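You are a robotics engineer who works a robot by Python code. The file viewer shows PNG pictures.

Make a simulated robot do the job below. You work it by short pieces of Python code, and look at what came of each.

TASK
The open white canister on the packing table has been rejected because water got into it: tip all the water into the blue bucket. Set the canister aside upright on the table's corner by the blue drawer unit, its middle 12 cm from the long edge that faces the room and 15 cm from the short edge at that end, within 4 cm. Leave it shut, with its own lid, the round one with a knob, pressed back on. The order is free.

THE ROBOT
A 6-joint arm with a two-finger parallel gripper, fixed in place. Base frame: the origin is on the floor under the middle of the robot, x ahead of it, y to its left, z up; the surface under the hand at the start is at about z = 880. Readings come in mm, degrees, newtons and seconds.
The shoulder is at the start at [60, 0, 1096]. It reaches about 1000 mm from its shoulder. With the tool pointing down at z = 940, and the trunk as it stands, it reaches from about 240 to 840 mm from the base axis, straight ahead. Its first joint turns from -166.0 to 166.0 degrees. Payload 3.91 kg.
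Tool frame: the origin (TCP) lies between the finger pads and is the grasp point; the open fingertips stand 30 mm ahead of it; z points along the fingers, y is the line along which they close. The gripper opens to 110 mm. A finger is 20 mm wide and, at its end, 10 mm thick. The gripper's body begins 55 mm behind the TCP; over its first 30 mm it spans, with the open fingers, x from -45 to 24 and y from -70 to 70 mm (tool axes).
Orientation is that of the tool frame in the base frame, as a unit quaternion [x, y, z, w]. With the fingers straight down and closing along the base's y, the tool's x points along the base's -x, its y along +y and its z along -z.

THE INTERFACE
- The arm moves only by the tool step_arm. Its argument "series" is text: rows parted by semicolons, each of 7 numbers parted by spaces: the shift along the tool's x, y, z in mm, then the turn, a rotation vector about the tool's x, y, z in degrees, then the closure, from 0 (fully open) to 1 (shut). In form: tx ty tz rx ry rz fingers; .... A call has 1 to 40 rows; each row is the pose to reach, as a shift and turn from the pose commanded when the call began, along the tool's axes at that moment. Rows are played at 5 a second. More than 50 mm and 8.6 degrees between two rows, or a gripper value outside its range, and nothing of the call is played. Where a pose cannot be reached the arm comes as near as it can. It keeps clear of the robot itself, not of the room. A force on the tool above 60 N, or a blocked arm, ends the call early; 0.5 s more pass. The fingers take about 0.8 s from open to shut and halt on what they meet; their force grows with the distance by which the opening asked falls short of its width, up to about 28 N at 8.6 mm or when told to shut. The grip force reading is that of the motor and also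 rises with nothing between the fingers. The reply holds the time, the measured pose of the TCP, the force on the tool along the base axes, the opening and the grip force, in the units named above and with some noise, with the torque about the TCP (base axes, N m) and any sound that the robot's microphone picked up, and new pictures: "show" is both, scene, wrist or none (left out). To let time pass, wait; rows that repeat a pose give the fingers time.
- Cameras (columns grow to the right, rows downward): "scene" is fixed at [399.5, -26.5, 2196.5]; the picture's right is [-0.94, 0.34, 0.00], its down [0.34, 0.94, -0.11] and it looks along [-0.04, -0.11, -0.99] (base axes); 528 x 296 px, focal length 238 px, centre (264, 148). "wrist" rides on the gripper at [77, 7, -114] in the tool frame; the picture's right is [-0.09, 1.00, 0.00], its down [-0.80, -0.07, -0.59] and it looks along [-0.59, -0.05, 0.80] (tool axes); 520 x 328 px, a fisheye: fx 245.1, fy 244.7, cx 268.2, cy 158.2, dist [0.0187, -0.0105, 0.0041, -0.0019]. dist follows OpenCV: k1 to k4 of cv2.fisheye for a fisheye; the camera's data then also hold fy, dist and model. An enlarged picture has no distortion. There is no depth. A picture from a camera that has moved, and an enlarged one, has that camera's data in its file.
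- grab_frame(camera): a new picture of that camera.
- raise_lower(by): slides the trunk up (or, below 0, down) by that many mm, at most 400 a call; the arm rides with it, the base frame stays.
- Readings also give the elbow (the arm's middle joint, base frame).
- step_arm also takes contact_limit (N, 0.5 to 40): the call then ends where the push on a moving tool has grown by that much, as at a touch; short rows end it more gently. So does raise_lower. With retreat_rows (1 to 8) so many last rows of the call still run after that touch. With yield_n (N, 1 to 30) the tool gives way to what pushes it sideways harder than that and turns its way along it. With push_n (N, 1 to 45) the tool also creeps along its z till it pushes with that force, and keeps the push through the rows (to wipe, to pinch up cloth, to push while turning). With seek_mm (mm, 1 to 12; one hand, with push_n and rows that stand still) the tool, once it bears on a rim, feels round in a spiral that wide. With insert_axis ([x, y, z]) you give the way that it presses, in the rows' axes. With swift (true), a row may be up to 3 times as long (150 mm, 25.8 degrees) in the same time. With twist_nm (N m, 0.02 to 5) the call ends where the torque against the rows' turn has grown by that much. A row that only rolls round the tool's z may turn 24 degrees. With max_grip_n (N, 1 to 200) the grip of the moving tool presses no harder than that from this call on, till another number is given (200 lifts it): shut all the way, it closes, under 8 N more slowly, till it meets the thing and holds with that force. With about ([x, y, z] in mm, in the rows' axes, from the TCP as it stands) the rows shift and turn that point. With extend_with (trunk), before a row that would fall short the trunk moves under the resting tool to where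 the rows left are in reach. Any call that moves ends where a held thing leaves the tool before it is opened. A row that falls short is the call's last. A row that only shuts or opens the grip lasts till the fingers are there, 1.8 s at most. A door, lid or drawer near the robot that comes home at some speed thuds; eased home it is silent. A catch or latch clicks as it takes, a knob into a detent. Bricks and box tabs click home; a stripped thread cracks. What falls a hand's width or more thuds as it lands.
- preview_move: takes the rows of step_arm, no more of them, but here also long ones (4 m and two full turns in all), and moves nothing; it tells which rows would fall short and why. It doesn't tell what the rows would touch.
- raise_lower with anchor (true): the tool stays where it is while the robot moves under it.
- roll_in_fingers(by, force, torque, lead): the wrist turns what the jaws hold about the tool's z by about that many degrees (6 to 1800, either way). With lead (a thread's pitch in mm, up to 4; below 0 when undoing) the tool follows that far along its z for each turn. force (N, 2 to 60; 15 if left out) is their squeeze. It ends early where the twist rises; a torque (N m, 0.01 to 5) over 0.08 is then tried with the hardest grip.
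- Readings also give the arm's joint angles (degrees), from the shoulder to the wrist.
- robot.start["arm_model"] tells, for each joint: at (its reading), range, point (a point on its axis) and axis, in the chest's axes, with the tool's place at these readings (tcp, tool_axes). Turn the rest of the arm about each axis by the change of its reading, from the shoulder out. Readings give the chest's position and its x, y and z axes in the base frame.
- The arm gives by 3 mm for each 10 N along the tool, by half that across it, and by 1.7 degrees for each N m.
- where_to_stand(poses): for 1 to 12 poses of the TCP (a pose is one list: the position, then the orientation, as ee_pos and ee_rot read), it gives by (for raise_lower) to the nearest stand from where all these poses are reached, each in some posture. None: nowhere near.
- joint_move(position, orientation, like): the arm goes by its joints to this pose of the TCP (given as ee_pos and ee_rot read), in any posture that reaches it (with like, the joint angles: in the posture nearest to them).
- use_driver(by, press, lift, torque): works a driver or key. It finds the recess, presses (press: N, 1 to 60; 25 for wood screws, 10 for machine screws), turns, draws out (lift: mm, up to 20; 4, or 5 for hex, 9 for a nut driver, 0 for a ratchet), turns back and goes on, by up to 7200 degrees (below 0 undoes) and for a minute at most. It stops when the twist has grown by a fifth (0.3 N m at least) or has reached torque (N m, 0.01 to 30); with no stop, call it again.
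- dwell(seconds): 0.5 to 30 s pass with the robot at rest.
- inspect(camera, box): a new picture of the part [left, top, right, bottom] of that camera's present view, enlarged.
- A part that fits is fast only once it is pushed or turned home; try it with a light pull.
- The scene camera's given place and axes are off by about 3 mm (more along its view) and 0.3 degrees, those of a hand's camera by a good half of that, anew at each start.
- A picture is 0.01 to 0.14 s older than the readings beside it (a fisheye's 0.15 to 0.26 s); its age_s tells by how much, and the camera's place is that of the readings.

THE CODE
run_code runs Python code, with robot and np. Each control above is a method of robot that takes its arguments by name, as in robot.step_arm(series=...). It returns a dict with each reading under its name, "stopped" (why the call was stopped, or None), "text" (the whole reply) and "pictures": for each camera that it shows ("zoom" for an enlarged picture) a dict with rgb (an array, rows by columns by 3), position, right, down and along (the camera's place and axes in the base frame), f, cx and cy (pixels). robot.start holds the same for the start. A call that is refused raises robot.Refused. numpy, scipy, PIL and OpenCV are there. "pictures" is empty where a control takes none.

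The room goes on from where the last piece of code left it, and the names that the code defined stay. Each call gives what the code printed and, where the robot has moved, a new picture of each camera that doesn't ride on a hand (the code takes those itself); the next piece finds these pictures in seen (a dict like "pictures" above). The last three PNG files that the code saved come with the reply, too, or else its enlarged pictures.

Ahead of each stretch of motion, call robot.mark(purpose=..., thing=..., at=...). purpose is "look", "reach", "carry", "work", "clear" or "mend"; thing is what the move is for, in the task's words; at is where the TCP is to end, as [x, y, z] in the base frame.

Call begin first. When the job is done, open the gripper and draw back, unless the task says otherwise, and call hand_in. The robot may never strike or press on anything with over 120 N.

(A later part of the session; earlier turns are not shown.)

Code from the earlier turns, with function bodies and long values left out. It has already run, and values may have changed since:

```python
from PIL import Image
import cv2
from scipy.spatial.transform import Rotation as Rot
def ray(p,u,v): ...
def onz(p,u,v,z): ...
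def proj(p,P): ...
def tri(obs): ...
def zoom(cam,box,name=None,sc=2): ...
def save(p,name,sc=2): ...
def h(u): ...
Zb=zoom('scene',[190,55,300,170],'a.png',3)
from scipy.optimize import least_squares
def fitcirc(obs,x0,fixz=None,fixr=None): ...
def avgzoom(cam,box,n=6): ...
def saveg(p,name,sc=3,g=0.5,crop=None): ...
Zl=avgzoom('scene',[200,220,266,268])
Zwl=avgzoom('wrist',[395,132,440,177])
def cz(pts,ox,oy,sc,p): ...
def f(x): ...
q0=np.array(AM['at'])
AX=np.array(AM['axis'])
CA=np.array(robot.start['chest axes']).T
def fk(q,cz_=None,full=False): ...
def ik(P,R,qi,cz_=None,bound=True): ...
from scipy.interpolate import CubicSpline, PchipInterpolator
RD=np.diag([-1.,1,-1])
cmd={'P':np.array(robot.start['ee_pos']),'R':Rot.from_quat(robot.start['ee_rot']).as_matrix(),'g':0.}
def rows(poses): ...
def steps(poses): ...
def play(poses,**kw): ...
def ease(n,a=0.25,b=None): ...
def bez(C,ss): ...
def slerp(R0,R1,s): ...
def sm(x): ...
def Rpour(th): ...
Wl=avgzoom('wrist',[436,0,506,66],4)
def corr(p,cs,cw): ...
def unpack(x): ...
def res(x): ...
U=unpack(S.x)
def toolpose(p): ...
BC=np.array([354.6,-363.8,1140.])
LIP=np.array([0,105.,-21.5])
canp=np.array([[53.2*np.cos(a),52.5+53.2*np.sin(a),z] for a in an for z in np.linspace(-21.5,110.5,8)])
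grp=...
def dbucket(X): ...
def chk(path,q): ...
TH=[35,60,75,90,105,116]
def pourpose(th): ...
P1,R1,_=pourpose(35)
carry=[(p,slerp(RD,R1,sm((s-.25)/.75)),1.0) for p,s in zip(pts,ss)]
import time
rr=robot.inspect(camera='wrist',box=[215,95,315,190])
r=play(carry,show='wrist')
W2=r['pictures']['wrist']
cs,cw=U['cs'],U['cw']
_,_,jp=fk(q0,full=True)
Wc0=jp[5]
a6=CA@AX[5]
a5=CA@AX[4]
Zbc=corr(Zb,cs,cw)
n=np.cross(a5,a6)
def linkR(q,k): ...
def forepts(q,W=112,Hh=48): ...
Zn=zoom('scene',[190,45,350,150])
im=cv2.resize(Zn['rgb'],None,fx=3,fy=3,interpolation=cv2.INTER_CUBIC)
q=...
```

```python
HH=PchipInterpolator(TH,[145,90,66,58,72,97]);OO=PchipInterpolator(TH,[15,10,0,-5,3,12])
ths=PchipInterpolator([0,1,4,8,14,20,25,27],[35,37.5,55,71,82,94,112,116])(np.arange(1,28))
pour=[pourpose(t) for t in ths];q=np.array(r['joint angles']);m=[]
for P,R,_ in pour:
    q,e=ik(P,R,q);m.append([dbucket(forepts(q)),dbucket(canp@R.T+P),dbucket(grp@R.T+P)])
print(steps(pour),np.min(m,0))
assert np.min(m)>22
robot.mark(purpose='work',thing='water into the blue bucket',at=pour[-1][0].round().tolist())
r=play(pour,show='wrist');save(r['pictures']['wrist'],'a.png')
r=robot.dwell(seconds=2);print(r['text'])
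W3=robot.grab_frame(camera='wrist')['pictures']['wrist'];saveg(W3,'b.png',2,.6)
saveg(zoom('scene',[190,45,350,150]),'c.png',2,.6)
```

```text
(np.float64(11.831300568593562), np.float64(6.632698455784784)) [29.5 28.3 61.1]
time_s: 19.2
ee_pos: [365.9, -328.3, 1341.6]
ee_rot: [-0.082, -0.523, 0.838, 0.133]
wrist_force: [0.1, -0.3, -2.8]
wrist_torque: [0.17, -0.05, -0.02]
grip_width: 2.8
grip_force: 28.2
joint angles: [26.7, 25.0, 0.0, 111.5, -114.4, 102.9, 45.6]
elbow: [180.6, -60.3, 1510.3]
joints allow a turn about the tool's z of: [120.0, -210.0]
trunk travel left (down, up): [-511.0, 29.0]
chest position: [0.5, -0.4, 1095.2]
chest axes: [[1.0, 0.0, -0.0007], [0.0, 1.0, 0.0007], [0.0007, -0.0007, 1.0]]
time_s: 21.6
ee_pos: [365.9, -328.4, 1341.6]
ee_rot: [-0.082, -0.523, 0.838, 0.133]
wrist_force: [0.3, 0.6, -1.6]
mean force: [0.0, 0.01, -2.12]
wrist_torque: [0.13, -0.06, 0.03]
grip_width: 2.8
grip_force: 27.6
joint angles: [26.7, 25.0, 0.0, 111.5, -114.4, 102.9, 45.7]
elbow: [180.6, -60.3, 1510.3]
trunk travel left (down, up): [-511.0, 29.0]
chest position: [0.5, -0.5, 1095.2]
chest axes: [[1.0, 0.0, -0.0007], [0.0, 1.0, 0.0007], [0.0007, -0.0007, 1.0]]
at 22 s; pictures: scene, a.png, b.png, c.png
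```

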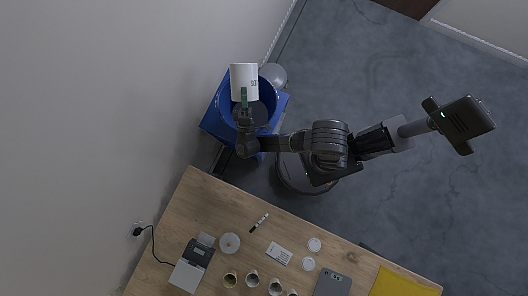

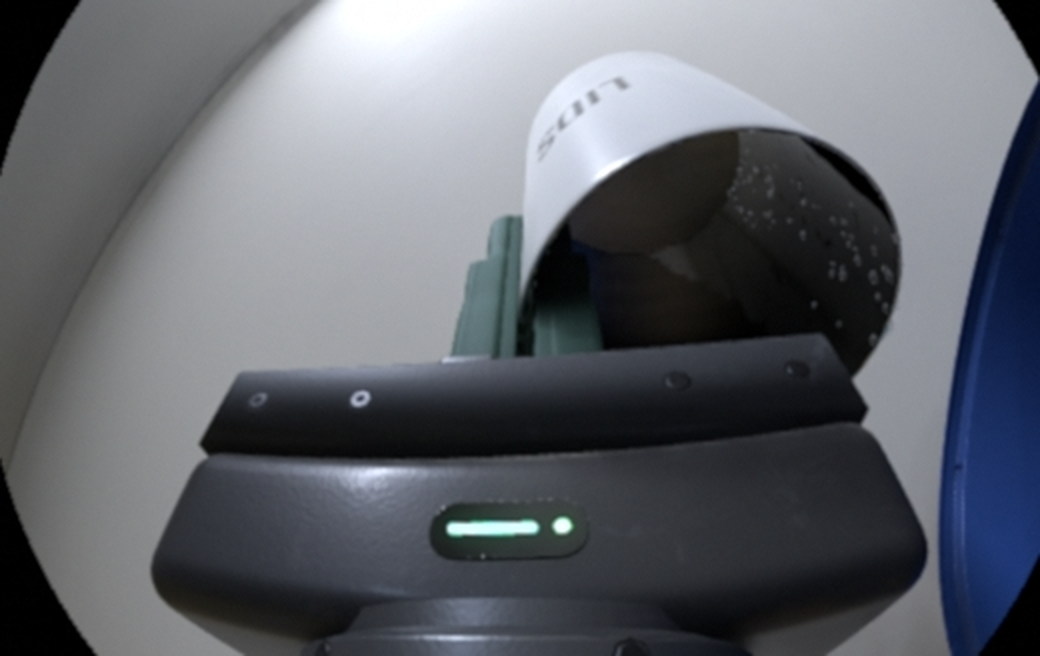

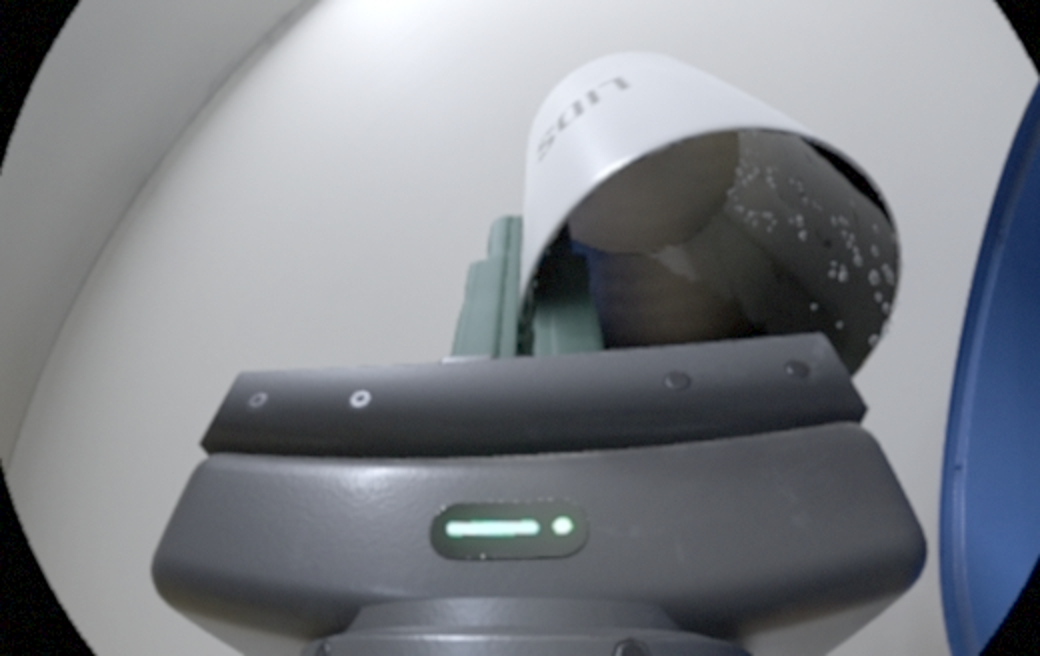

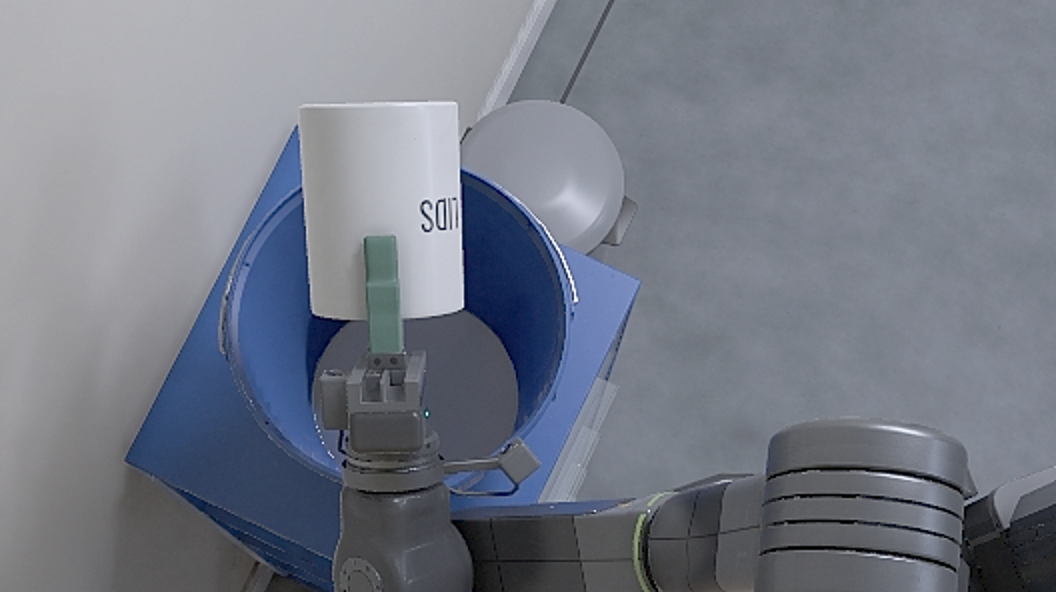

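```python
Wh=avgzoom('wrist',[255,15,460,200],3);saveg(Wh,'a.png',2,.6)
P,R=toolpose(Wh);print(P,cmd['P'],Rot.from_matrix(cmd['R'].T@R).as_rotvec(degrees=True)*100)
```

```text
[ 366.4 -328.1 1340.3] [ 366.6 -327.  1340.8] [ 4.2 -8.1 -2.8]
at 22 s; pictures: a.png
```

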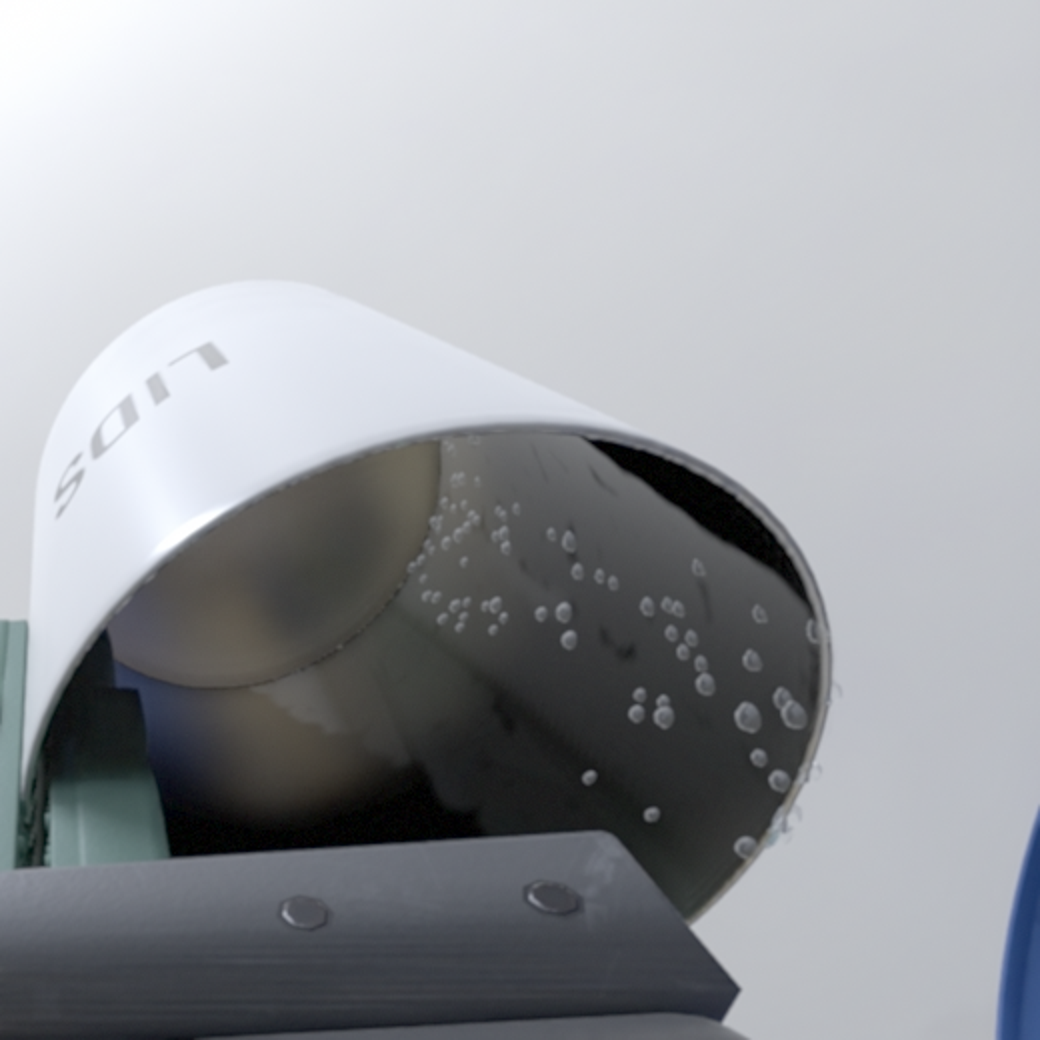

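```python
def intool(p):
    P,R=toolpose(p);q=corr(p,cs,cw);q['position']=R.T@(q['position']-P)
    for k in('right','down','along'):q[k]=R.T@q[k]
    return q
def onpl(p,u,v,c,n):
    d=ray(p,u,v);o=p['position'];return o+d*((c-o)@n)/(d@n)
T=intool(Wh)
ri_=[(45,740),(100,630),(200,535),(320,471),(440,438),(560,432),(680,463),(780,545),(820,660),(800,770),(740,865)]
ro_=[(680,446),(790,535),(832,660),(810,775),(745,876)]
bo_=[(50,430),(100,355),(170,302),(260,279),(310,285)]
bi_=[(120,664),(200,688),(300,671),(380,615),(428,535),(441,460)]
def f(x):
    n=np.array([x[3],x[4],1]);n/=np.linalg.norm(n);c=x[:3];e=[]
    for pts,t,rr in((ri_,0,51.9),(ro_,0,53.2),(bo_,x[5],53.2),(bi_,x[5]-2,51.9)):
        e+=[np.linalg.norm(onpl(T,u/2,v/2,c+t*n,n)-c-t*n)-rr for u,v in pts]
    return e
s=least_squares(f,[0,52,-21,0,0,132]);print(s.x,np.degrees(s.x[3:5]),s.fun)
a=np.radians(U['cor'][2]);e2=np.array([np.cos(a),np.sin(a)]);e1=np.array([-e2[1],e2[0]])
TGT=U['cor'][:2]+150*e1+120*e2;print(TGT)
GP=np.array([TGT[0]+s.x[0],TGT[1]-s.x[1],990.5])
Pa,Ra=cmd['P'].copy(),cmd['R'].copy()
n=30;ss=ease(n,.5,.3);sr=ease(22,.2,.35)
pts=bez([Pa,[380,-400,1370],[640,-200,1400],GP+[0,0,260],GP+[0,0,8]],ss)
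back=[(p,slerp(Ra,RD,sr[min(i,21)]),1.0) for i,p in enumerate(pts)]
print(steps(back));q=np.array(r['joint angles'])
for P,R,_ in back:
    q,e=ik(P,R,q);print(P,'tilt %.0f'%np.degrees(np.arccos(-R[2,2])),P+R@LIP-BC,np.array([dbucket(forepts(q)),dbucket(canp@R.T+P),dbucket(grp@R.T+P)]),q,round(e,1))
print(robot.preview_move(series=rows(back))['text'])
```

```text
[  1.1  48.9 -21.7   0.    0.  132.7] [0.1 0.2] [-0.5  0.1  0.2  0.1  0.   0.1  0.  -0.2 -0.2 -0.  -0.3  0.1 -0.3 -0.2
  0.3  0.5  0.2 -0.2  0.1  0.2 -0.   0.2 -0.3 -0.   0.3 -0.1 -0.1]
[742.9 -31.2]
(np.float64(32.35298240659757), np.float64(6.6397120772063865))
[ 366.9 -328.5 1341.4] tilt 115 [ 4.4 12.  97.1] [ 32.1 141.6  67.5] [  26.5   24.9    0.   111.  -113.5  101.9   45.1] 0.0
[ 368.6 -332.9 1343.5] tilt 112 [ 7.2 13.7 97.9] [ 40.4 140.4  74.4] [  26.    23.7    0.   110.1 -111.5   98.7   43.1] 0.0
[ 373.7 -338.3 1347.1] tilt 106 [ 13.9  17.6 100.4] [ 55.7 137.8  86.3] [  25.1   22.2    0.   108.2 -108.    94.3   39.4] 0.0
[ 384.  -341.2 1351.4] tilt 100 [ 26.   26.2 104.4] [ 78.6 131.  103. ] [  23.3   20.9    0.   105.1 -102.7   90.    34.4] 0.0
[ 398.1 -339.7 1355.2] tilt 94 [ 42.   39.8 109.2] [104.8 123.8 121.6] [ 21.1  20.1   0.  101.3 -96.3  86.8  28.8] 0.0
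[ 414.7 -334.6 1358. ] tilt 87 [ 60.2  56.8 114.4] [133.6 117.2 133.2] [ 18.6  19.9   0.   96.9 -89.3  84.9  23. ] 0.0
[ 433.4 -326.5 1359.6] tilt 81 [ 80.3  76.5 119.9] [162.7 108.8 142.7] [ 16.1  20.3   0.   92.  -82.1  84.3  17.5] 0.0
[ 453.6 -316.  1360. ] tilt 74 [101.9  98.2 125.4] [194.1  96.6 154.8] [ 13.8  21.2   0.   86.7 -74.8  84.7  12.3] 0.0
[ 475.3 -303.2 1358.9] tilt 67 [124.6 121.4 130.7] [225.1  82.1 168. ] [ 11.6  22.6   0.   81.  -67.7  85.8   7.7] 0.0
[ 498.  -288.6 1356.3] tilt 61 [148.1 145.6 135.6] [254.5  70.4 183.2] [  9.8  24.4   0.   75.  -60.7  87.6   3.7] 0.0
[ 521.5 -272.5 1351.7] tilt 54 [172.1 170.5 139.7] [279.4  63.9 201. ] [  8.3  26.5   0.   68.9 -54.   89.8   0.4] 0.0
[ 545.4 -255.2 1345.1] tilt 48 [196.2 195.5 142.7] [297.5  69.  220.4] [  7.   29.    0.   62.7 -47.4  92.1  -2.2] 0.0
[ 569.3 -237.1 1336.3] tilt 41 [220.1 220.2 144.2] [305.6  82.6 240.4] [  6.   31.6   0.   56.8 -40.9  94.6  -4.1] 0.0
[ 592.7 -218.6 1325.1] tilt 34 [243.4 244.1 144.1] [306.9  99.4 260. ] [  5.3  34.4   0.   51.1 -34.4  96.8  -5.3] 0.0
[ 615.4 -200.  1311.4] tilt 28 [265.5 266.7 142. ] [304.9 119.8 271.3] [  4.9  37.1   0.   46.  -28.   98.6  -6. ] 0.0
[ 636.7 -181.9 1295.2] tilt 21 [286.1 287.5 137.3] [299.2 145.2 272.1] [  4.7  39.7   0.   41.8 -21.6  99.9  -6.1] 0.0
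[ 656.6 -164.6 1276.4] tilt 15 [305.1 306.1 129.6] [292.8 173.9 264.1] [  4.6  42.2   0.   38.5 -15.6 100.3  -5.7] 0.0
[ 674.7 -148.3 1255.2] tilt 10 [322.3 322.6 118. ] [285.8 203.3 255.5] [  4.5  44.5   0.   36.4 -10.3  99.9  -5.2] 0.0
[ 690.8 -133.4 1231.4] tilt 6 [337.5 337.1 102.2] [278.5 231.1 249.1] [ 4.4 46.6  0.  35.3 -5.9 98.5 -4.6] 0.0
[ 704.8 -120.  1205.5] tilt 3 [350.8 349.6  82.2] [271.3 254.8 245.6] [ 4.1 48.6  0.  35.2 -2.7 96.4 -4.1] 0.0
[ 716.5 -108.6 1177.6] tilt 1 [362.1 360.5  57.9] [264.5 274.  242.1] [ 3.6 50.4  0.  35.9 -0.7 93.8 -3.6] 0.0
[ 726.   -99.1 1148.3] tilt 0 [371.4 369.7  29.8] [258.6 288.2 238.3] [ 3.  52.2  0.  37.1 -0.  90.7 -3. ] 0.0
[ 733.   -91.8 1118.8] tilt 0 [378.4 377.    0.3] [253.1 298.3 236.6] [ 2.3 54.   0.  38.5 -0.  87.5 -2.3] 0.0
[ 737.9  -86.7 1090.4] tilt 0 [383.3 382.1 -28.1] [247.8 305.3 236.3] [ 1.9 55.6  0.  40.  -0.  84.4 -1.9] 0.0
[ 741.   -83.4 1064.4] tilt 0 [386.4 385.4 -54.1] [242.9 309.8 237.2] [ 1.6 57.1  0.  41.3 -0.  81.6 -1.6] 0.0
[ 742.7  -81.5 1041.7] tilt 0 [388.1 387.3 -76.8] [238.6 312.4 239. ] [ 1.4 58.4  0.  42.5 -0.  79.1 -1.4] 0.0
[ 743.5  -80.5 1023.2] tilt 0 [388.9 388.3 -95.3] [235.1 313.6 240.2] [ 1.4 59.5  0.  43.4 -0.  77.1 -1.3] 0.0
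[ 743.9  -80.2 1009.6] tilt 0 [ 389.3  388.6 -108.9] [232.6 314.1 240.7] [ 1.3 60.3  0.  44.  -0.  75.6 -1.3] 0.0
[ 743.9  -80.1 1001.3] tilt 0 [ 389.3  388.7 -117.2] [231.  314.2 240.8] [ 1.3 60.8  0.  44.4 -0.  74.7 -1.3] 0.0
[743.9 -80.1 998.5] tilt 0 [ 389.3  388.7 -120. ] [230.5 314.2 240.8] [ 1.3 61.   0.  44.6 -0.  74.5 -1.3] 0.0
every row is in reach
at 22 s; pictures: scene
```

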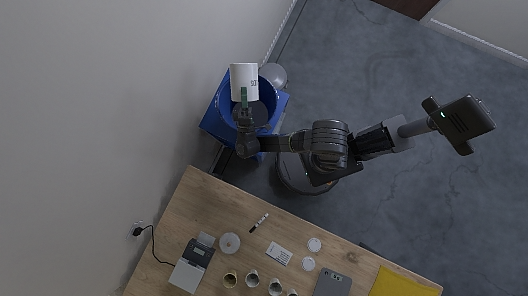

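```python
robot.mark(purpose='carry',thing='canister to the table corner',at=GP.round().tolist())
r=play(back)
dn=[(GP+[0,0,z],RD,1.0) for z in (5,2.5,1,0,-1,-2)]
r=play(dn,contact_limit=3,show='wrist');save(r['pictures']['wrist'],'a.png')
print(toolpose(r['pictures']['wrist']))
```

```text
time_s: 27.8
ee_pos: [744.3, -81.1, 997.9]
ee_rot: [-0.002, 1.0, -0.002, 0.0]
wrist_force: [-0.6, -0.6, -2.5]
wrist_torque: [-0.07, 0.03, 0.01]
grip_width: 2.8
grip_force: 27.9
joint angles: [1.2, 60.5, 0.0, 45.3, -0.3, 73.9, -1.3]
elbow: [411.9, -8.6, 1350.0]
joints allow a turn about the tool's z of: [170.0, -170.0]
trunk travel left (down, up): [-511.0, 29.0]
chest position: [3.6, -1.1, 1095.6]
chest axes: [[1.0, 0.0, -0.0023], [0.0, 1.0, 0.0002], [0.0023, -0.0002, 1.0]]
time_s: 29.8
ee_pos: [745.6, -79.7, 991.4]
ee_rot: [-0.002, 1.0, -0.002, 0.0]
wrist_force: [-0.3, -0.2, -2.2]
wrist_torque: [-0.07, 0.04, -0.01]
grip_width: 2.8
grip_force: 27.9
joint angles: [1.1, 61.0, 0.0, 45.5, -0.2, 73.3, -1.3]
elbow: [411.6, -7.5, 1346.4]
joints allow a turn about the tool's z of: [170.0, -170.0]
trunk travel left (down, up): [-511.0, 29.0]
chest position: [3.5, -1.1, 1095.6]
chest axes: [[1.0, 0.0, -0.0022], [0.0, 1.0, 0.0001], [0.0022, -0.0001, 1.0]]
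stopped in row 6: the force on the tool changed by as much as was asked; the commanded pose now lies on the row's line, as far along as the tool got
(array([746.1, -80.5, 990.8]), array([[-1., -0.,  0.],
       [-0.,  1., -0.],
       [-0., -0., -1.]]))
at 30 s; pictures: scene, a.png
```

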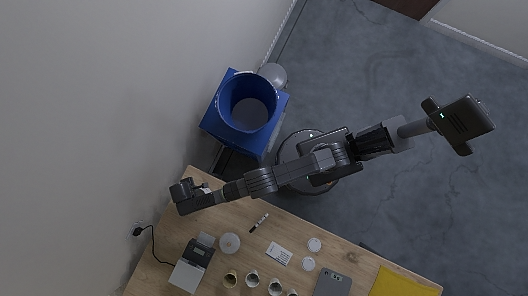

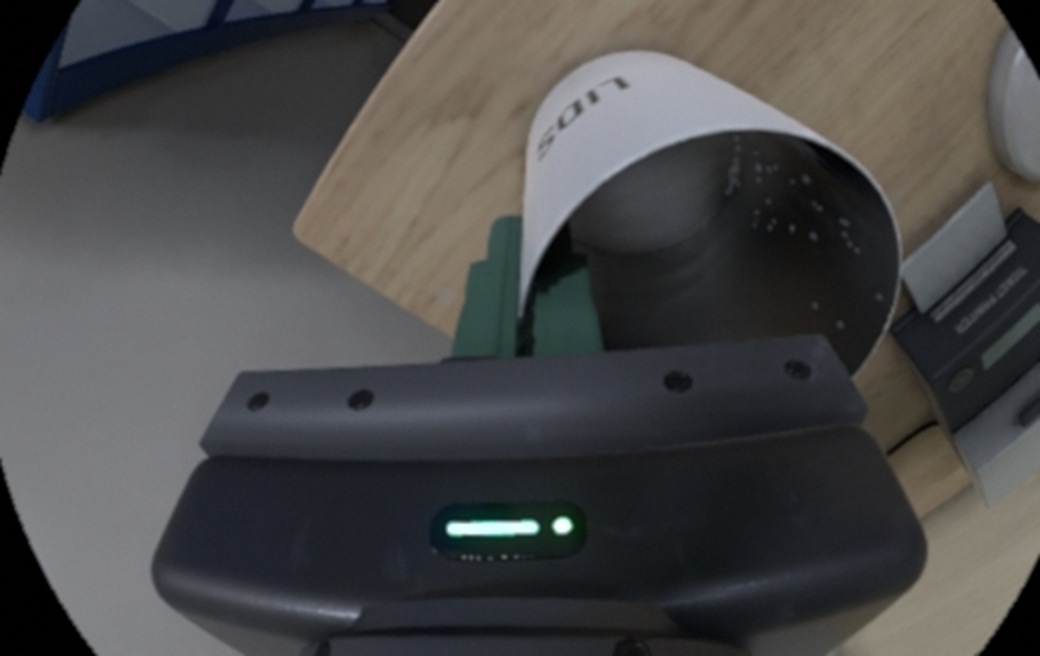

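```python
P,R=toolpose(r['pictures']['wrist']);cmd['P']=(P+np.array(r['ee_pos']))/2;cmd['R']=R
B=cmd['P']-[0,0,0.7];UP=B+[0,0,74]
robot.mark(purpose='clear',thing='open white canister',at=UP.round().tolist())
path=[(B,R,0.62)]+[(B+(UP-B)*s,slerp(R,RD,s),0.62) for s in ease(6,.35,.6)]
r=play(path)
Wc2=avgzoom('wrist',[245,0,420,175],4);saveg(Wc2,'a.png',2,0.7);print(toolpose(Wc2)[0])
```

```text
time_s: 32.2
ee_pos: [744.0, -79.1, 1064.2]
ee_rot: [-0.002, 1.0, 0.0, -0.003]
wrist_force: [-1.2, -0.3, 0.6]
wrist_torque: [-0.01, -0.01, 0.02]
grip_width: 41.7
grip_force: 0.2
joint angles: [1.2, 57.3, 0.0, 40.8, -0.1, 82.2, -1.4]
elbow: [393.6, -3.5, 1368.3]
joints allow a turn about the tool's z of: [170.0, -170.0]
trunk travel left (down, up): [-511.0, 29.0]
chest position: [3.3, -1.0, 1095.6]
chest axes: [[1.0, 0.0, -0.002], [0.0, 1.0, 0.0001], [0.002, -0.0001, 1.0]]
[ 745.1  -79.3 1063.2]
at 32 s; pictures: scene, a.png
```

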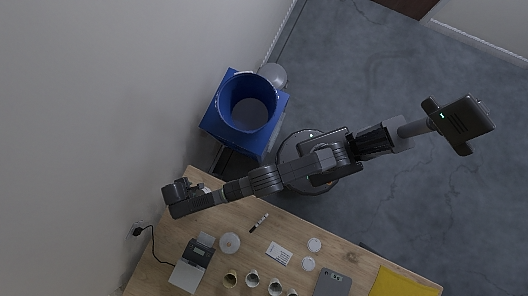

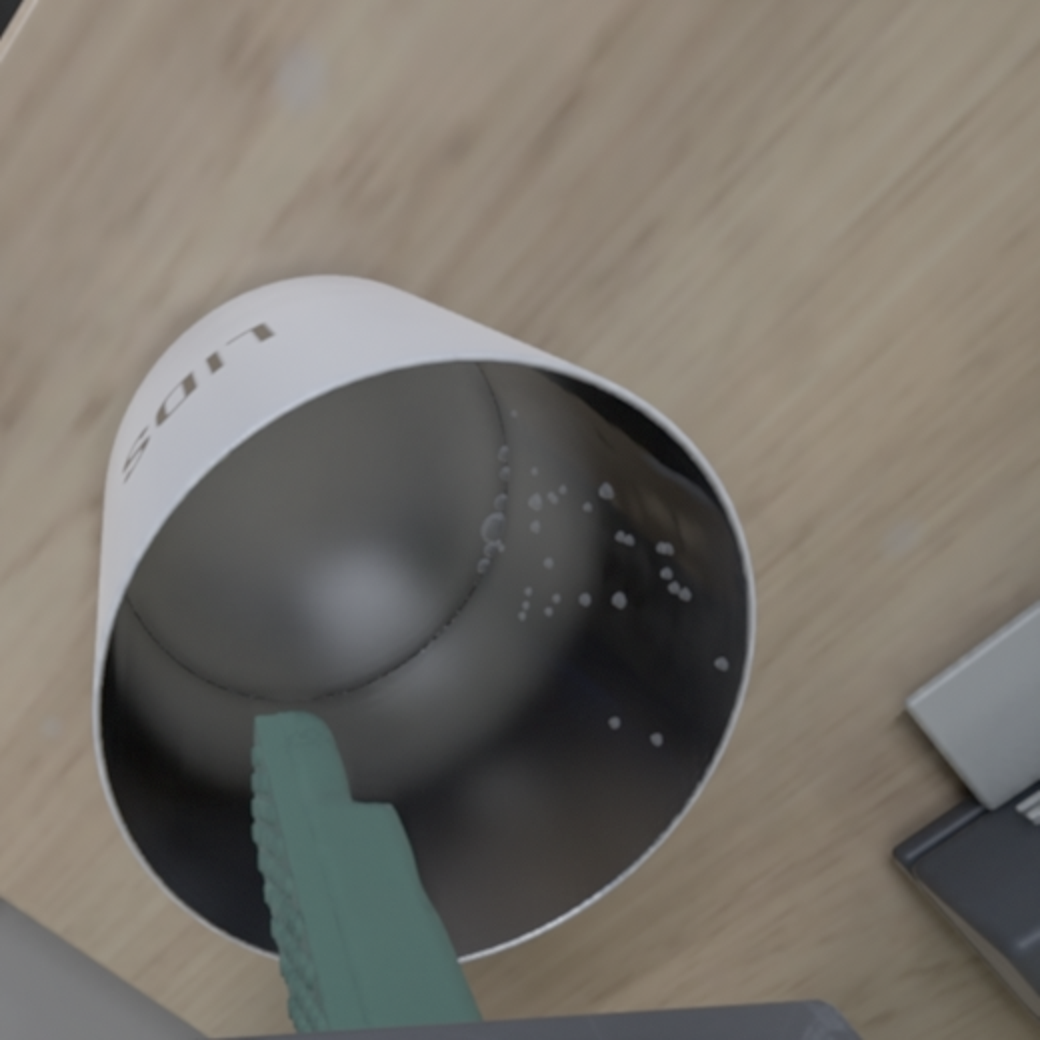

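```python
Wc2c=corr(Wc2,cs,cw)
wri2=cz([(470,361),(560,372),(650,415),(715,495),(748,600),(735,710),(680,812),(600,888),(500,945),(200,917),(130,830),(101,720),(125,595),(190,492),(280,417),(370,377)],0,0,2,Wc2c)
wro2=cz([(650,405),(722,490),(756,600),(743,712),(686,818),(604,896),(500,953),(195,923),(122,832),(93,720)],0,0,2,Wc2c)
print(fitcirc(wri2,[745,-30,1012,52],fixr=51.9),fitcirc(wro2,[745,-30,1012,52],fixr=53.2))
K=np.array([682.2,245.5,975])
ss=ease(11,.3,.5);pts=bez([cmd['P'],cmd['P']+[-10,90,25],K+[5,-25,110],K],ss)
path=[(p,RD,0.62-0.07*sm(s*2)) for p,s in zip(pts,ss)];print(steps(path),pts)
robot.mark(purpose='reach',thing='round lid with a knob',at=[682,245,932])
r=play(path)
Wl2=avgzoom('wrist',[185,10,345,170],4);saveg(Wl2,'a.png',2,0.8);print(toolpose(Wl2)[0])
Zc2=avgzoom('scene',[168,175,234,223]);saveg(Zc2,'b.png',3,0.6)
```

```text
(array([ 744. ,  -30.6, 1011.8,   52. ]), array([-0. , -0. ,  0. , -0.4,  0. ,  0.4,  0.2, -0.4,  0. ,  0.3, -0.4,
       -0.1,  0. ,  0.1,  0.1,  0. ])) (array([ 744.6,  -30.4, 1011.9,   52. ]), array([ 0.2, -0.4, -0.1,  0.3,  0.2, -0.3, -0.1,  0.3, -0.3,  0.1]))
(np.float64(47.717545071917606), np.float64(2.4847956211598347e-17)) [[ 744.5  -69.3 1067.1]
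 [ 740.1  -39.1 1072.6]
 [ 732.6    4.  1076.4]
 [ 723.6   50.8 1076.4]
 [ 714.2   97.4 1071.9]
 [ 704.5  143.  1062.1]
 [ 695.5  184.6 1045.8]
 [ 688.4  216.9 1023.5]
 [ 684.2  236.   999.5]
 [ 682.6  243.8  981.5]
 [ 682.2  245.5  975. ]]
time_s: 35.5
ee_pos: [680.0, 245.6, 975.6]
ee_rot: [0.002, 1.0, 0.0, -0.003]
wrist_force: [-0.3, -0.3, 0.2]
wrist_torque: [-0.02, -0.03, 0.01]
grip_width: 49.8
grip_force: 0.0
joint angles: [-27.2, 59.4, 0.0, 51.6, 0.2, 69.1, 27.4]
elbow: [368.1, 158.0, 1357.2]
joints allow a turn about the tool's z of: [140.0, -200.0]
trunk travel left (down, up): [-511.0, 29.0]
chest position: [1.1, 0.6, 1095.4]
chest axes: [[1.0, 0.0, -0.0017], [0.0, 1.0, -0.001], [0.0017, 0.001, 1.0]]
[682.3 246.7 974.4]
at 36 s; pictures: scene, a.png, b.png
```

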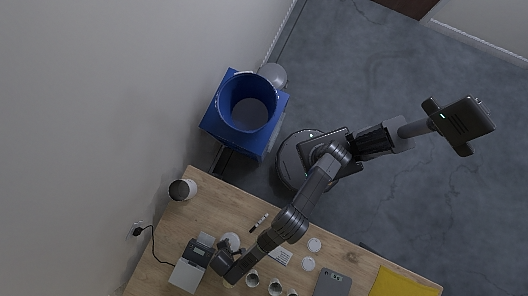

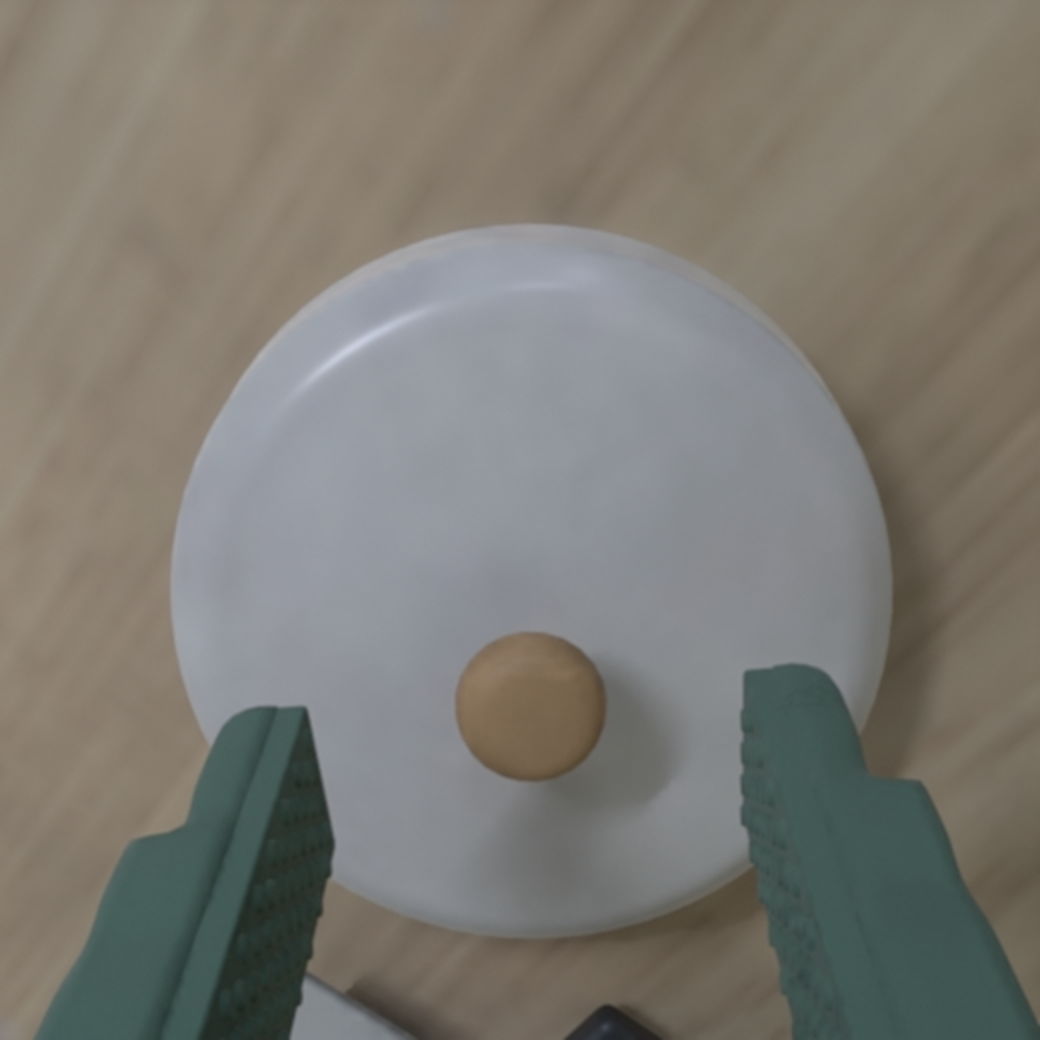

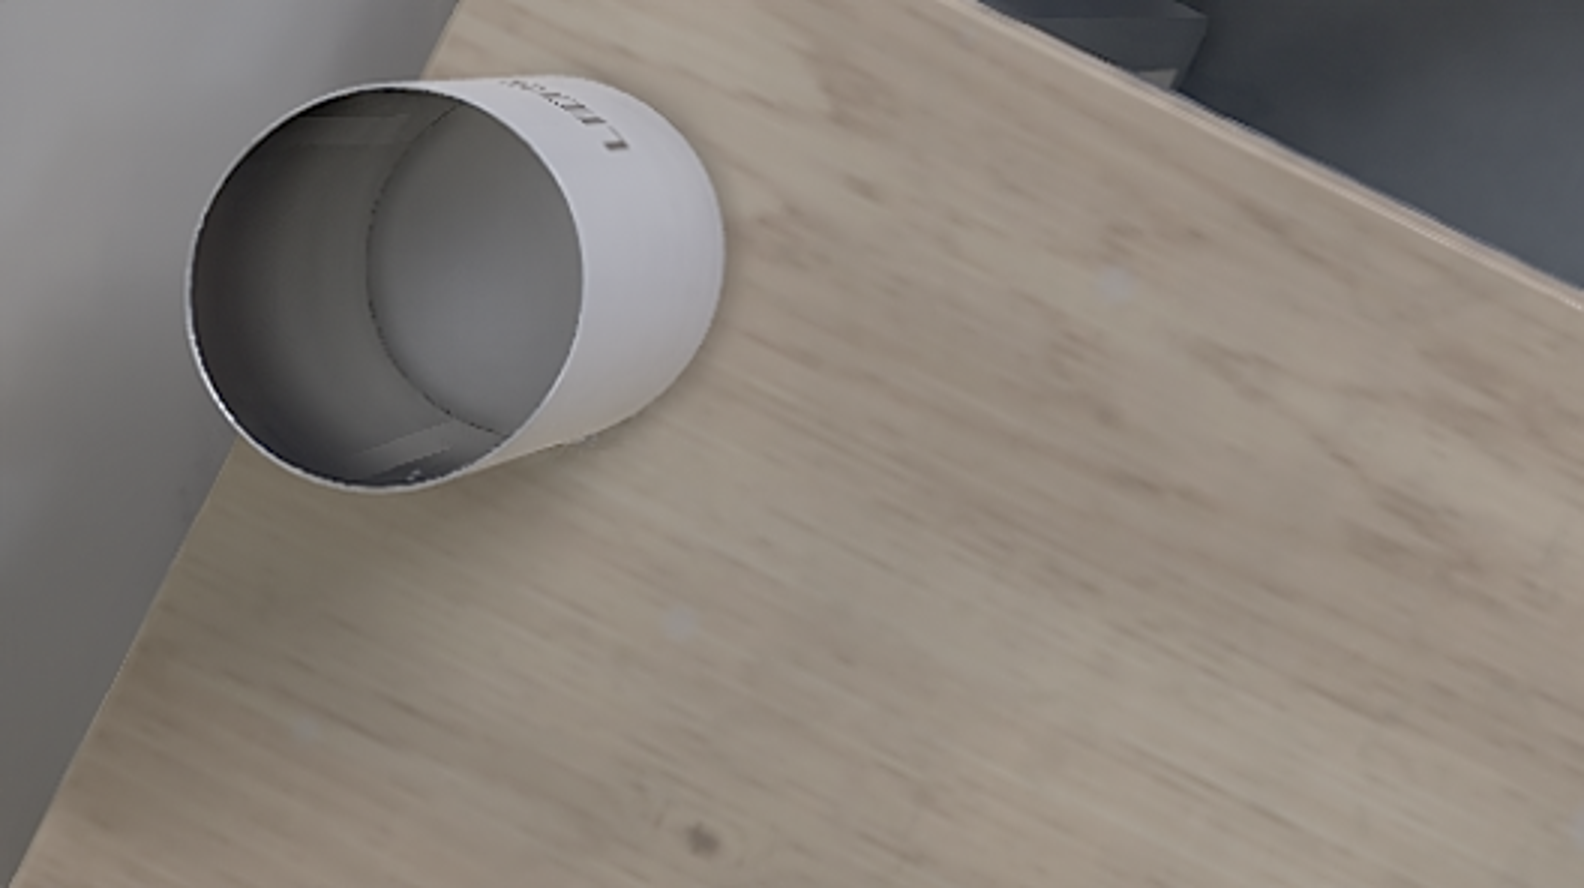

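```python
MNTP=np.array([77.3,7,-114.])
T=intool(Wl2);print(T['position'])
for uv in[(305,707),(745,671),(334,850),(741,812)]: print(onz(T,uv[0]/2,uv[1]/2,30))
L2,L1,L0,LS=[corr(p,cs,cw) for p in(Wl2,Wl,Zwl,Zl)]
KN=tri([(L2,531/2,706/2),(L1,613/2,773/2),(L0,481/2,624/2),(LS,150+439/5,50+510/5)]);print('knob',KN);KN=KN[0]
print('knob from here',onz(L2,531/2,706/2,KN[2]),np.linalg.norm(onz(L2,456/2,706/2,KN[2])-onz(L2,606/2,706/2,KN[2])))
print('stem base',tri([(L1,570/2,780/2),(L0,448/2,591/2)]))
st=cz([(544,793),(552,773),(575,758),(553,805)],0,0,2,L1)+cz([(419,598),(430,577),(455,566),(474,571)],0,0,2,L0)
print(fitcirc(st,[682,245,900,5]))
def f(x): return [np.linalg.norm(onz(p,u,v,x[0])[:2]-KN[:2])-x[1] for p,u,v in st]
print('stem with centre fixed',least_squares(f,[900,5]).x)
lb=cz([(530,223),(400,250),(290,321),(215,420),(660,249),(770,320),(848,420)],0,0,2,L2)
print('lid bottom',fitcirc(lb,[682,245,880,55],fixz=880.4))
lt=cz([(340,885),(440,926),(530,939),(640,922),(740,873),(862,733),(208,745)],0,0,2,L2)
for z in(890,894,898):print(z,fitcirc(lt,[682,245,880,55],fixz=z)[0])
print(toolpose(Wl2)[0])
S2=corr(Zc2,cs,cw)
print('can',fitcirc(cz([(192,290),(215,190),(290,112),(390,89),(490,117),(560,190),(584,280),(560,380),(490,455),(380,487),(280,458),(215,385)],0,0,3,S2),[744,-30,1012,52],fixz=1012)[0])
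```

```text
[  77.4    6.8 -114.7]
[ 11.3 -26.5  30. ]
[11.4 24.7 30. ]
[ -8.2 -26.6  30. ]
[-7.2 24.3 30. ]
knob (array([682.8, 245. , 918.9]), [np.float64(0.8570600468070456), np.float64(0.37690643294707354), np.float64(0.48574118481977946), np.float64(0.11518537491788063)])
knob from here [683.7 245.  918.9] 20.618767468603178
stem base (array([682.9, 245. , 906.8]), [np.float64(0.34268837874755576), np.float64(0.3426883787476921)])
(array([683.1, 245.6, 905.4,   5.8]), array([-0.4,  0.4, -0.1,  0.2, -0.1,  0. ,  0.1, -0.1]))
stem with centre fixed [906.1   5.9]
lid bottom (array([686. , 244.7, 880. ,  55.7]), array([ 0.2, -0. , -0.2,  0.1,  0. , -0.3,  0.1]))
890 [686.9 244.5 880.   55.8]
894 [685.2 244.7 880.   54.6]
898 [683.6 244.8 880.   53.5]
[681.  246.5 974.5]
can [808.1 -96.7 994.8  51.8]
at 36 s; pictures: none, as the robot has not moved
```

```python
time.sleep(1)
W4=robot.grab_frame(camera='wrist')['pictures']['wrist'];saveg(W4,'a.png',2,.7)
print(proj(W4,[[744,-31,880],[744,-31,1012],[808,-97,880],[808,-97,1012]])*2)
Zt2=avgzoom('scene',[110,150,280,296],3);saveg(Zt2,'b.png',3,1)
Zc3=avgzoom('scene',[150,160,216,208]);saveg(Zc3,'c.png',3,0.6)
print(r['text'])
```

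```text
[[144.  330.6]
 [ 37.1 478.2]
 [133.1 396.8]
 [ 53.9 526.4]]
time_s: 35.5
ee_pos: [680.0, 245.6, 975.6]
ee_rot: [0.002, 1.0, 0.0, -0.003]
wrist_force: [-0.3, -0.3, 0.2]
wrist_torque: [-0.02, -0.03, 0.01]
grip_width: 49.8
grip_force: 0.0
joint angles: [-27.2, 59.4, 0.0, 51.6, 0.2, 69.1, 27.4]
elbow: [368.1, 158.0, 1357.2]
joints allow a turn about the tool's z of: [140.0, -200.0]
trunk travel left (down, up): [-511.0, 29.0]
chest position: [1.1, 0.6, 1095.4]
chest axes: [[1.0, 0.0, -0.0017], [0.0, 1.0, -0.001], [0.0017, 0.001, 1.0]]
at 36 s; pictures: a.png, b.png, c.png
```

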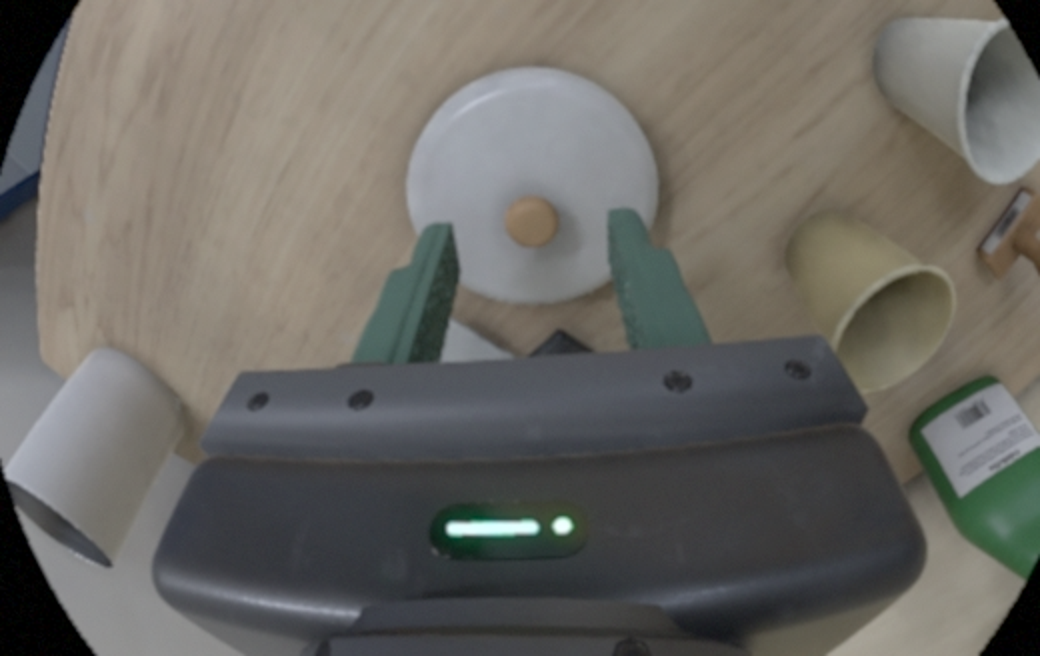

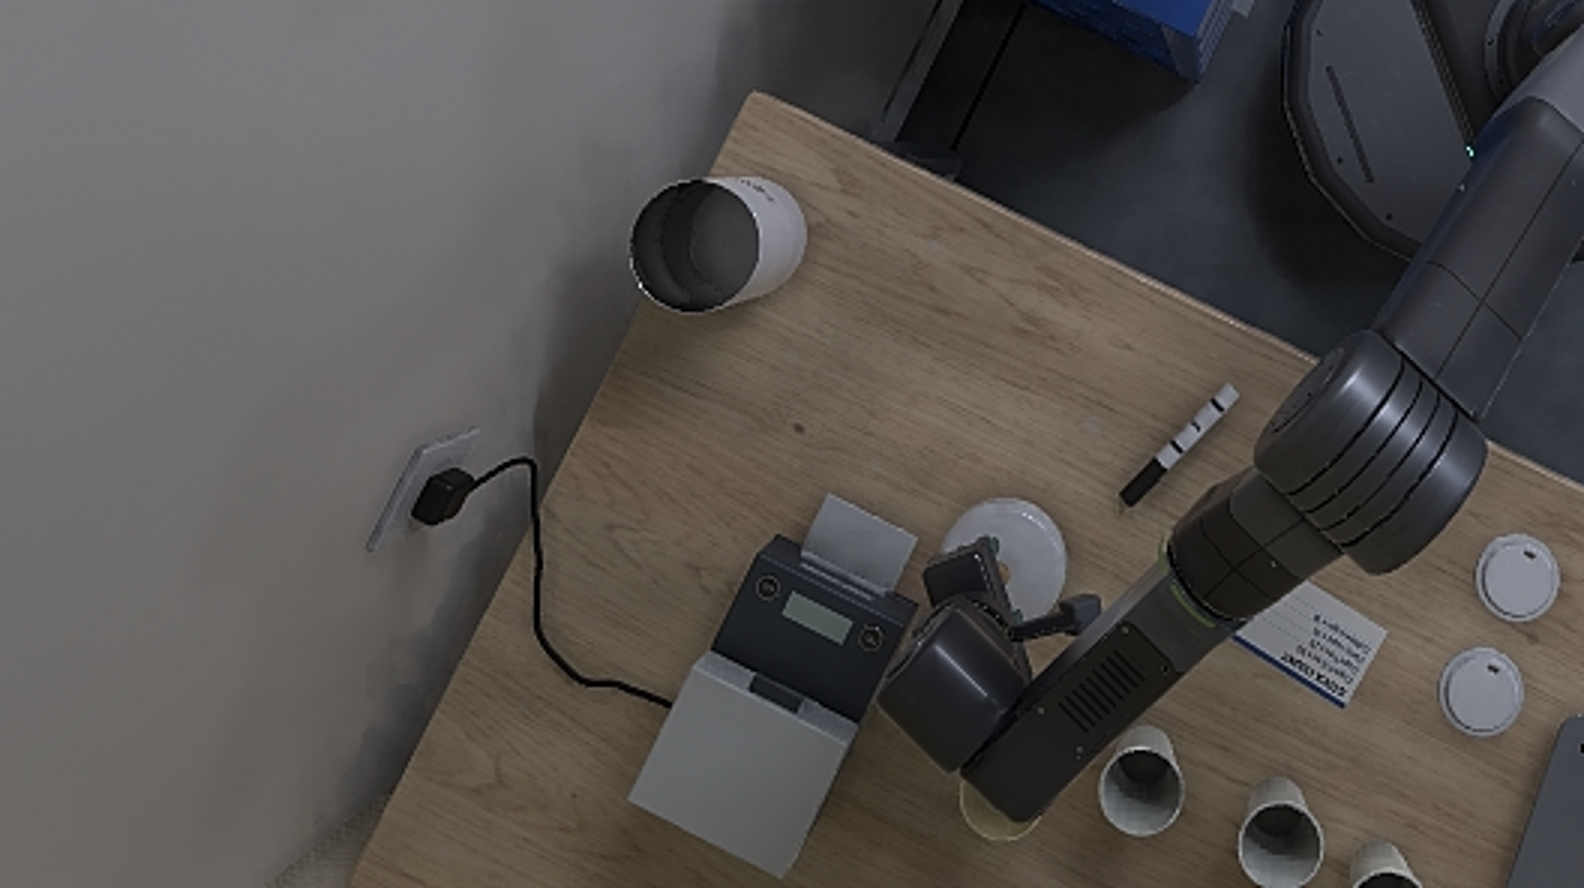

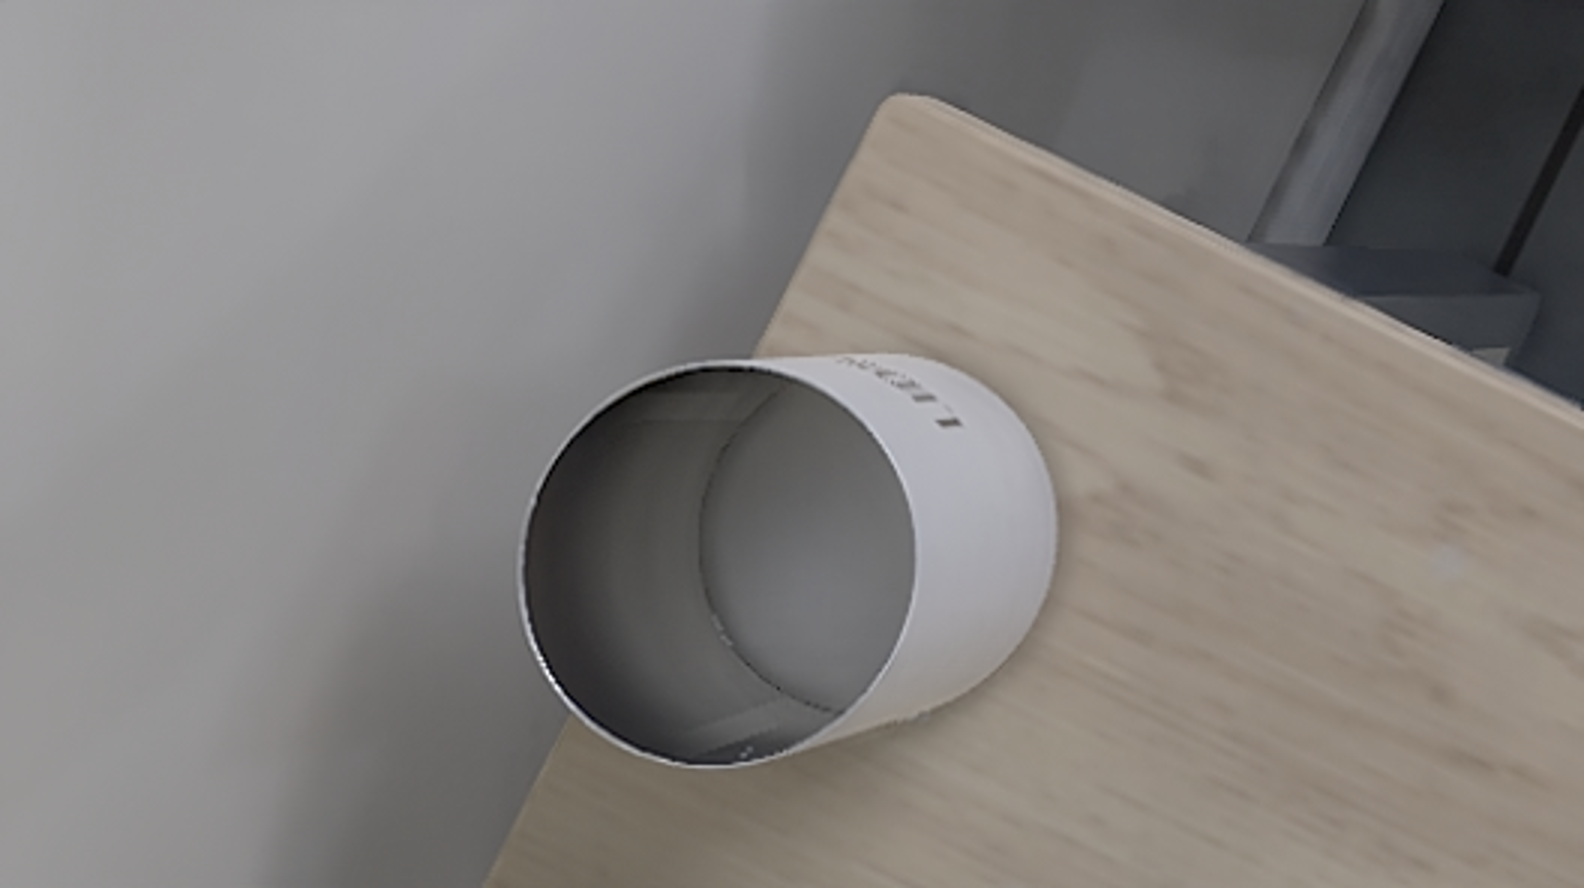

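```python
P,R=toolpose(Wl2);cmd['P']=(P+np.array(r['ee_pos']))/2
C2=np.array([808.1,-96.7]);pre=np.array([C2[0],C2[1]+53.5,1062])
ss=ease(12,.35,.5);pts=bez([cmd['P'],cmd['P']+[10,-30,120],pre+[-35,80,35],pre],ss)
path=[(p,RD,0.55+0.07*sm(s*2)) for p,s in zip(pts,ss)];print(steps(path),pts)
pv=robot.preview_move(series=rows(path+[(pre-[0,0,72],RD,.62)]))['text'];print(pv)
assert 'every row' in pv
robot.mark(purpose='mend',thing='open white canister, found shifted off its spot',at=[808,-43,991])
r=play(path)
Wc3=avgzoom('wrist',[115,5,290,180],4);saveg(Wc3,'a.png',2,0.7);print(toolpose(Wc3)[0])
```

```text
(np.float64(43.65710589349138), np.float64(0.0)) [[ 681.3  243.8  982.8]
 [ 684.7  234.9 1003.9]
 [ 693.1  214.7 1031. ]
 [ 706.9  183.1 1054.7]
 [ 723.4  145.9 1070.4]
 [ 740.9  106.8 1078.8]
 [ 758.6   67.5 1081.7]
 [ 775.1   30.9 1080. ]
 [ 789.1   -0.3 1075.2]
 [ 799.6  -23.9 1069.1]
 [ 806.   -38.4 1064. ]
 [ 808.1  -43.2 1062. ]]
every row is in reach
time_s: 39.0
ee_pos: [810.4, -43.0, 1060.1]
ee_rot: [0.001, 1.0, 0.0, -0.002]
wrist_force: [0.4, -0.2, -1.3]
wrist_torque: [0.01, -0.01, 0.0]
grip_width: 41.7
grip_force: 0.1
joint angles: [-1.6, 68.9, 0.0, 17.9, 0.1, 93.2, 1.8]
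elbow: [443.3, 11.2, 1297.7]
joints allow a turn about the tool's z of: [170.0, -170.0]
trunk travel left (down, up): [-511.0, 29.0]
chest position: [2.5, 0.5, 1095.9]
chest axes: [[1.0, 0.0, -0.0023], [0.0, 1.0, -0.0001], [0.0023, 0.0001, 1.0]]
[ 808.9  -43.4 1059.8]
at 39 s; pictures: scene, a.png
```

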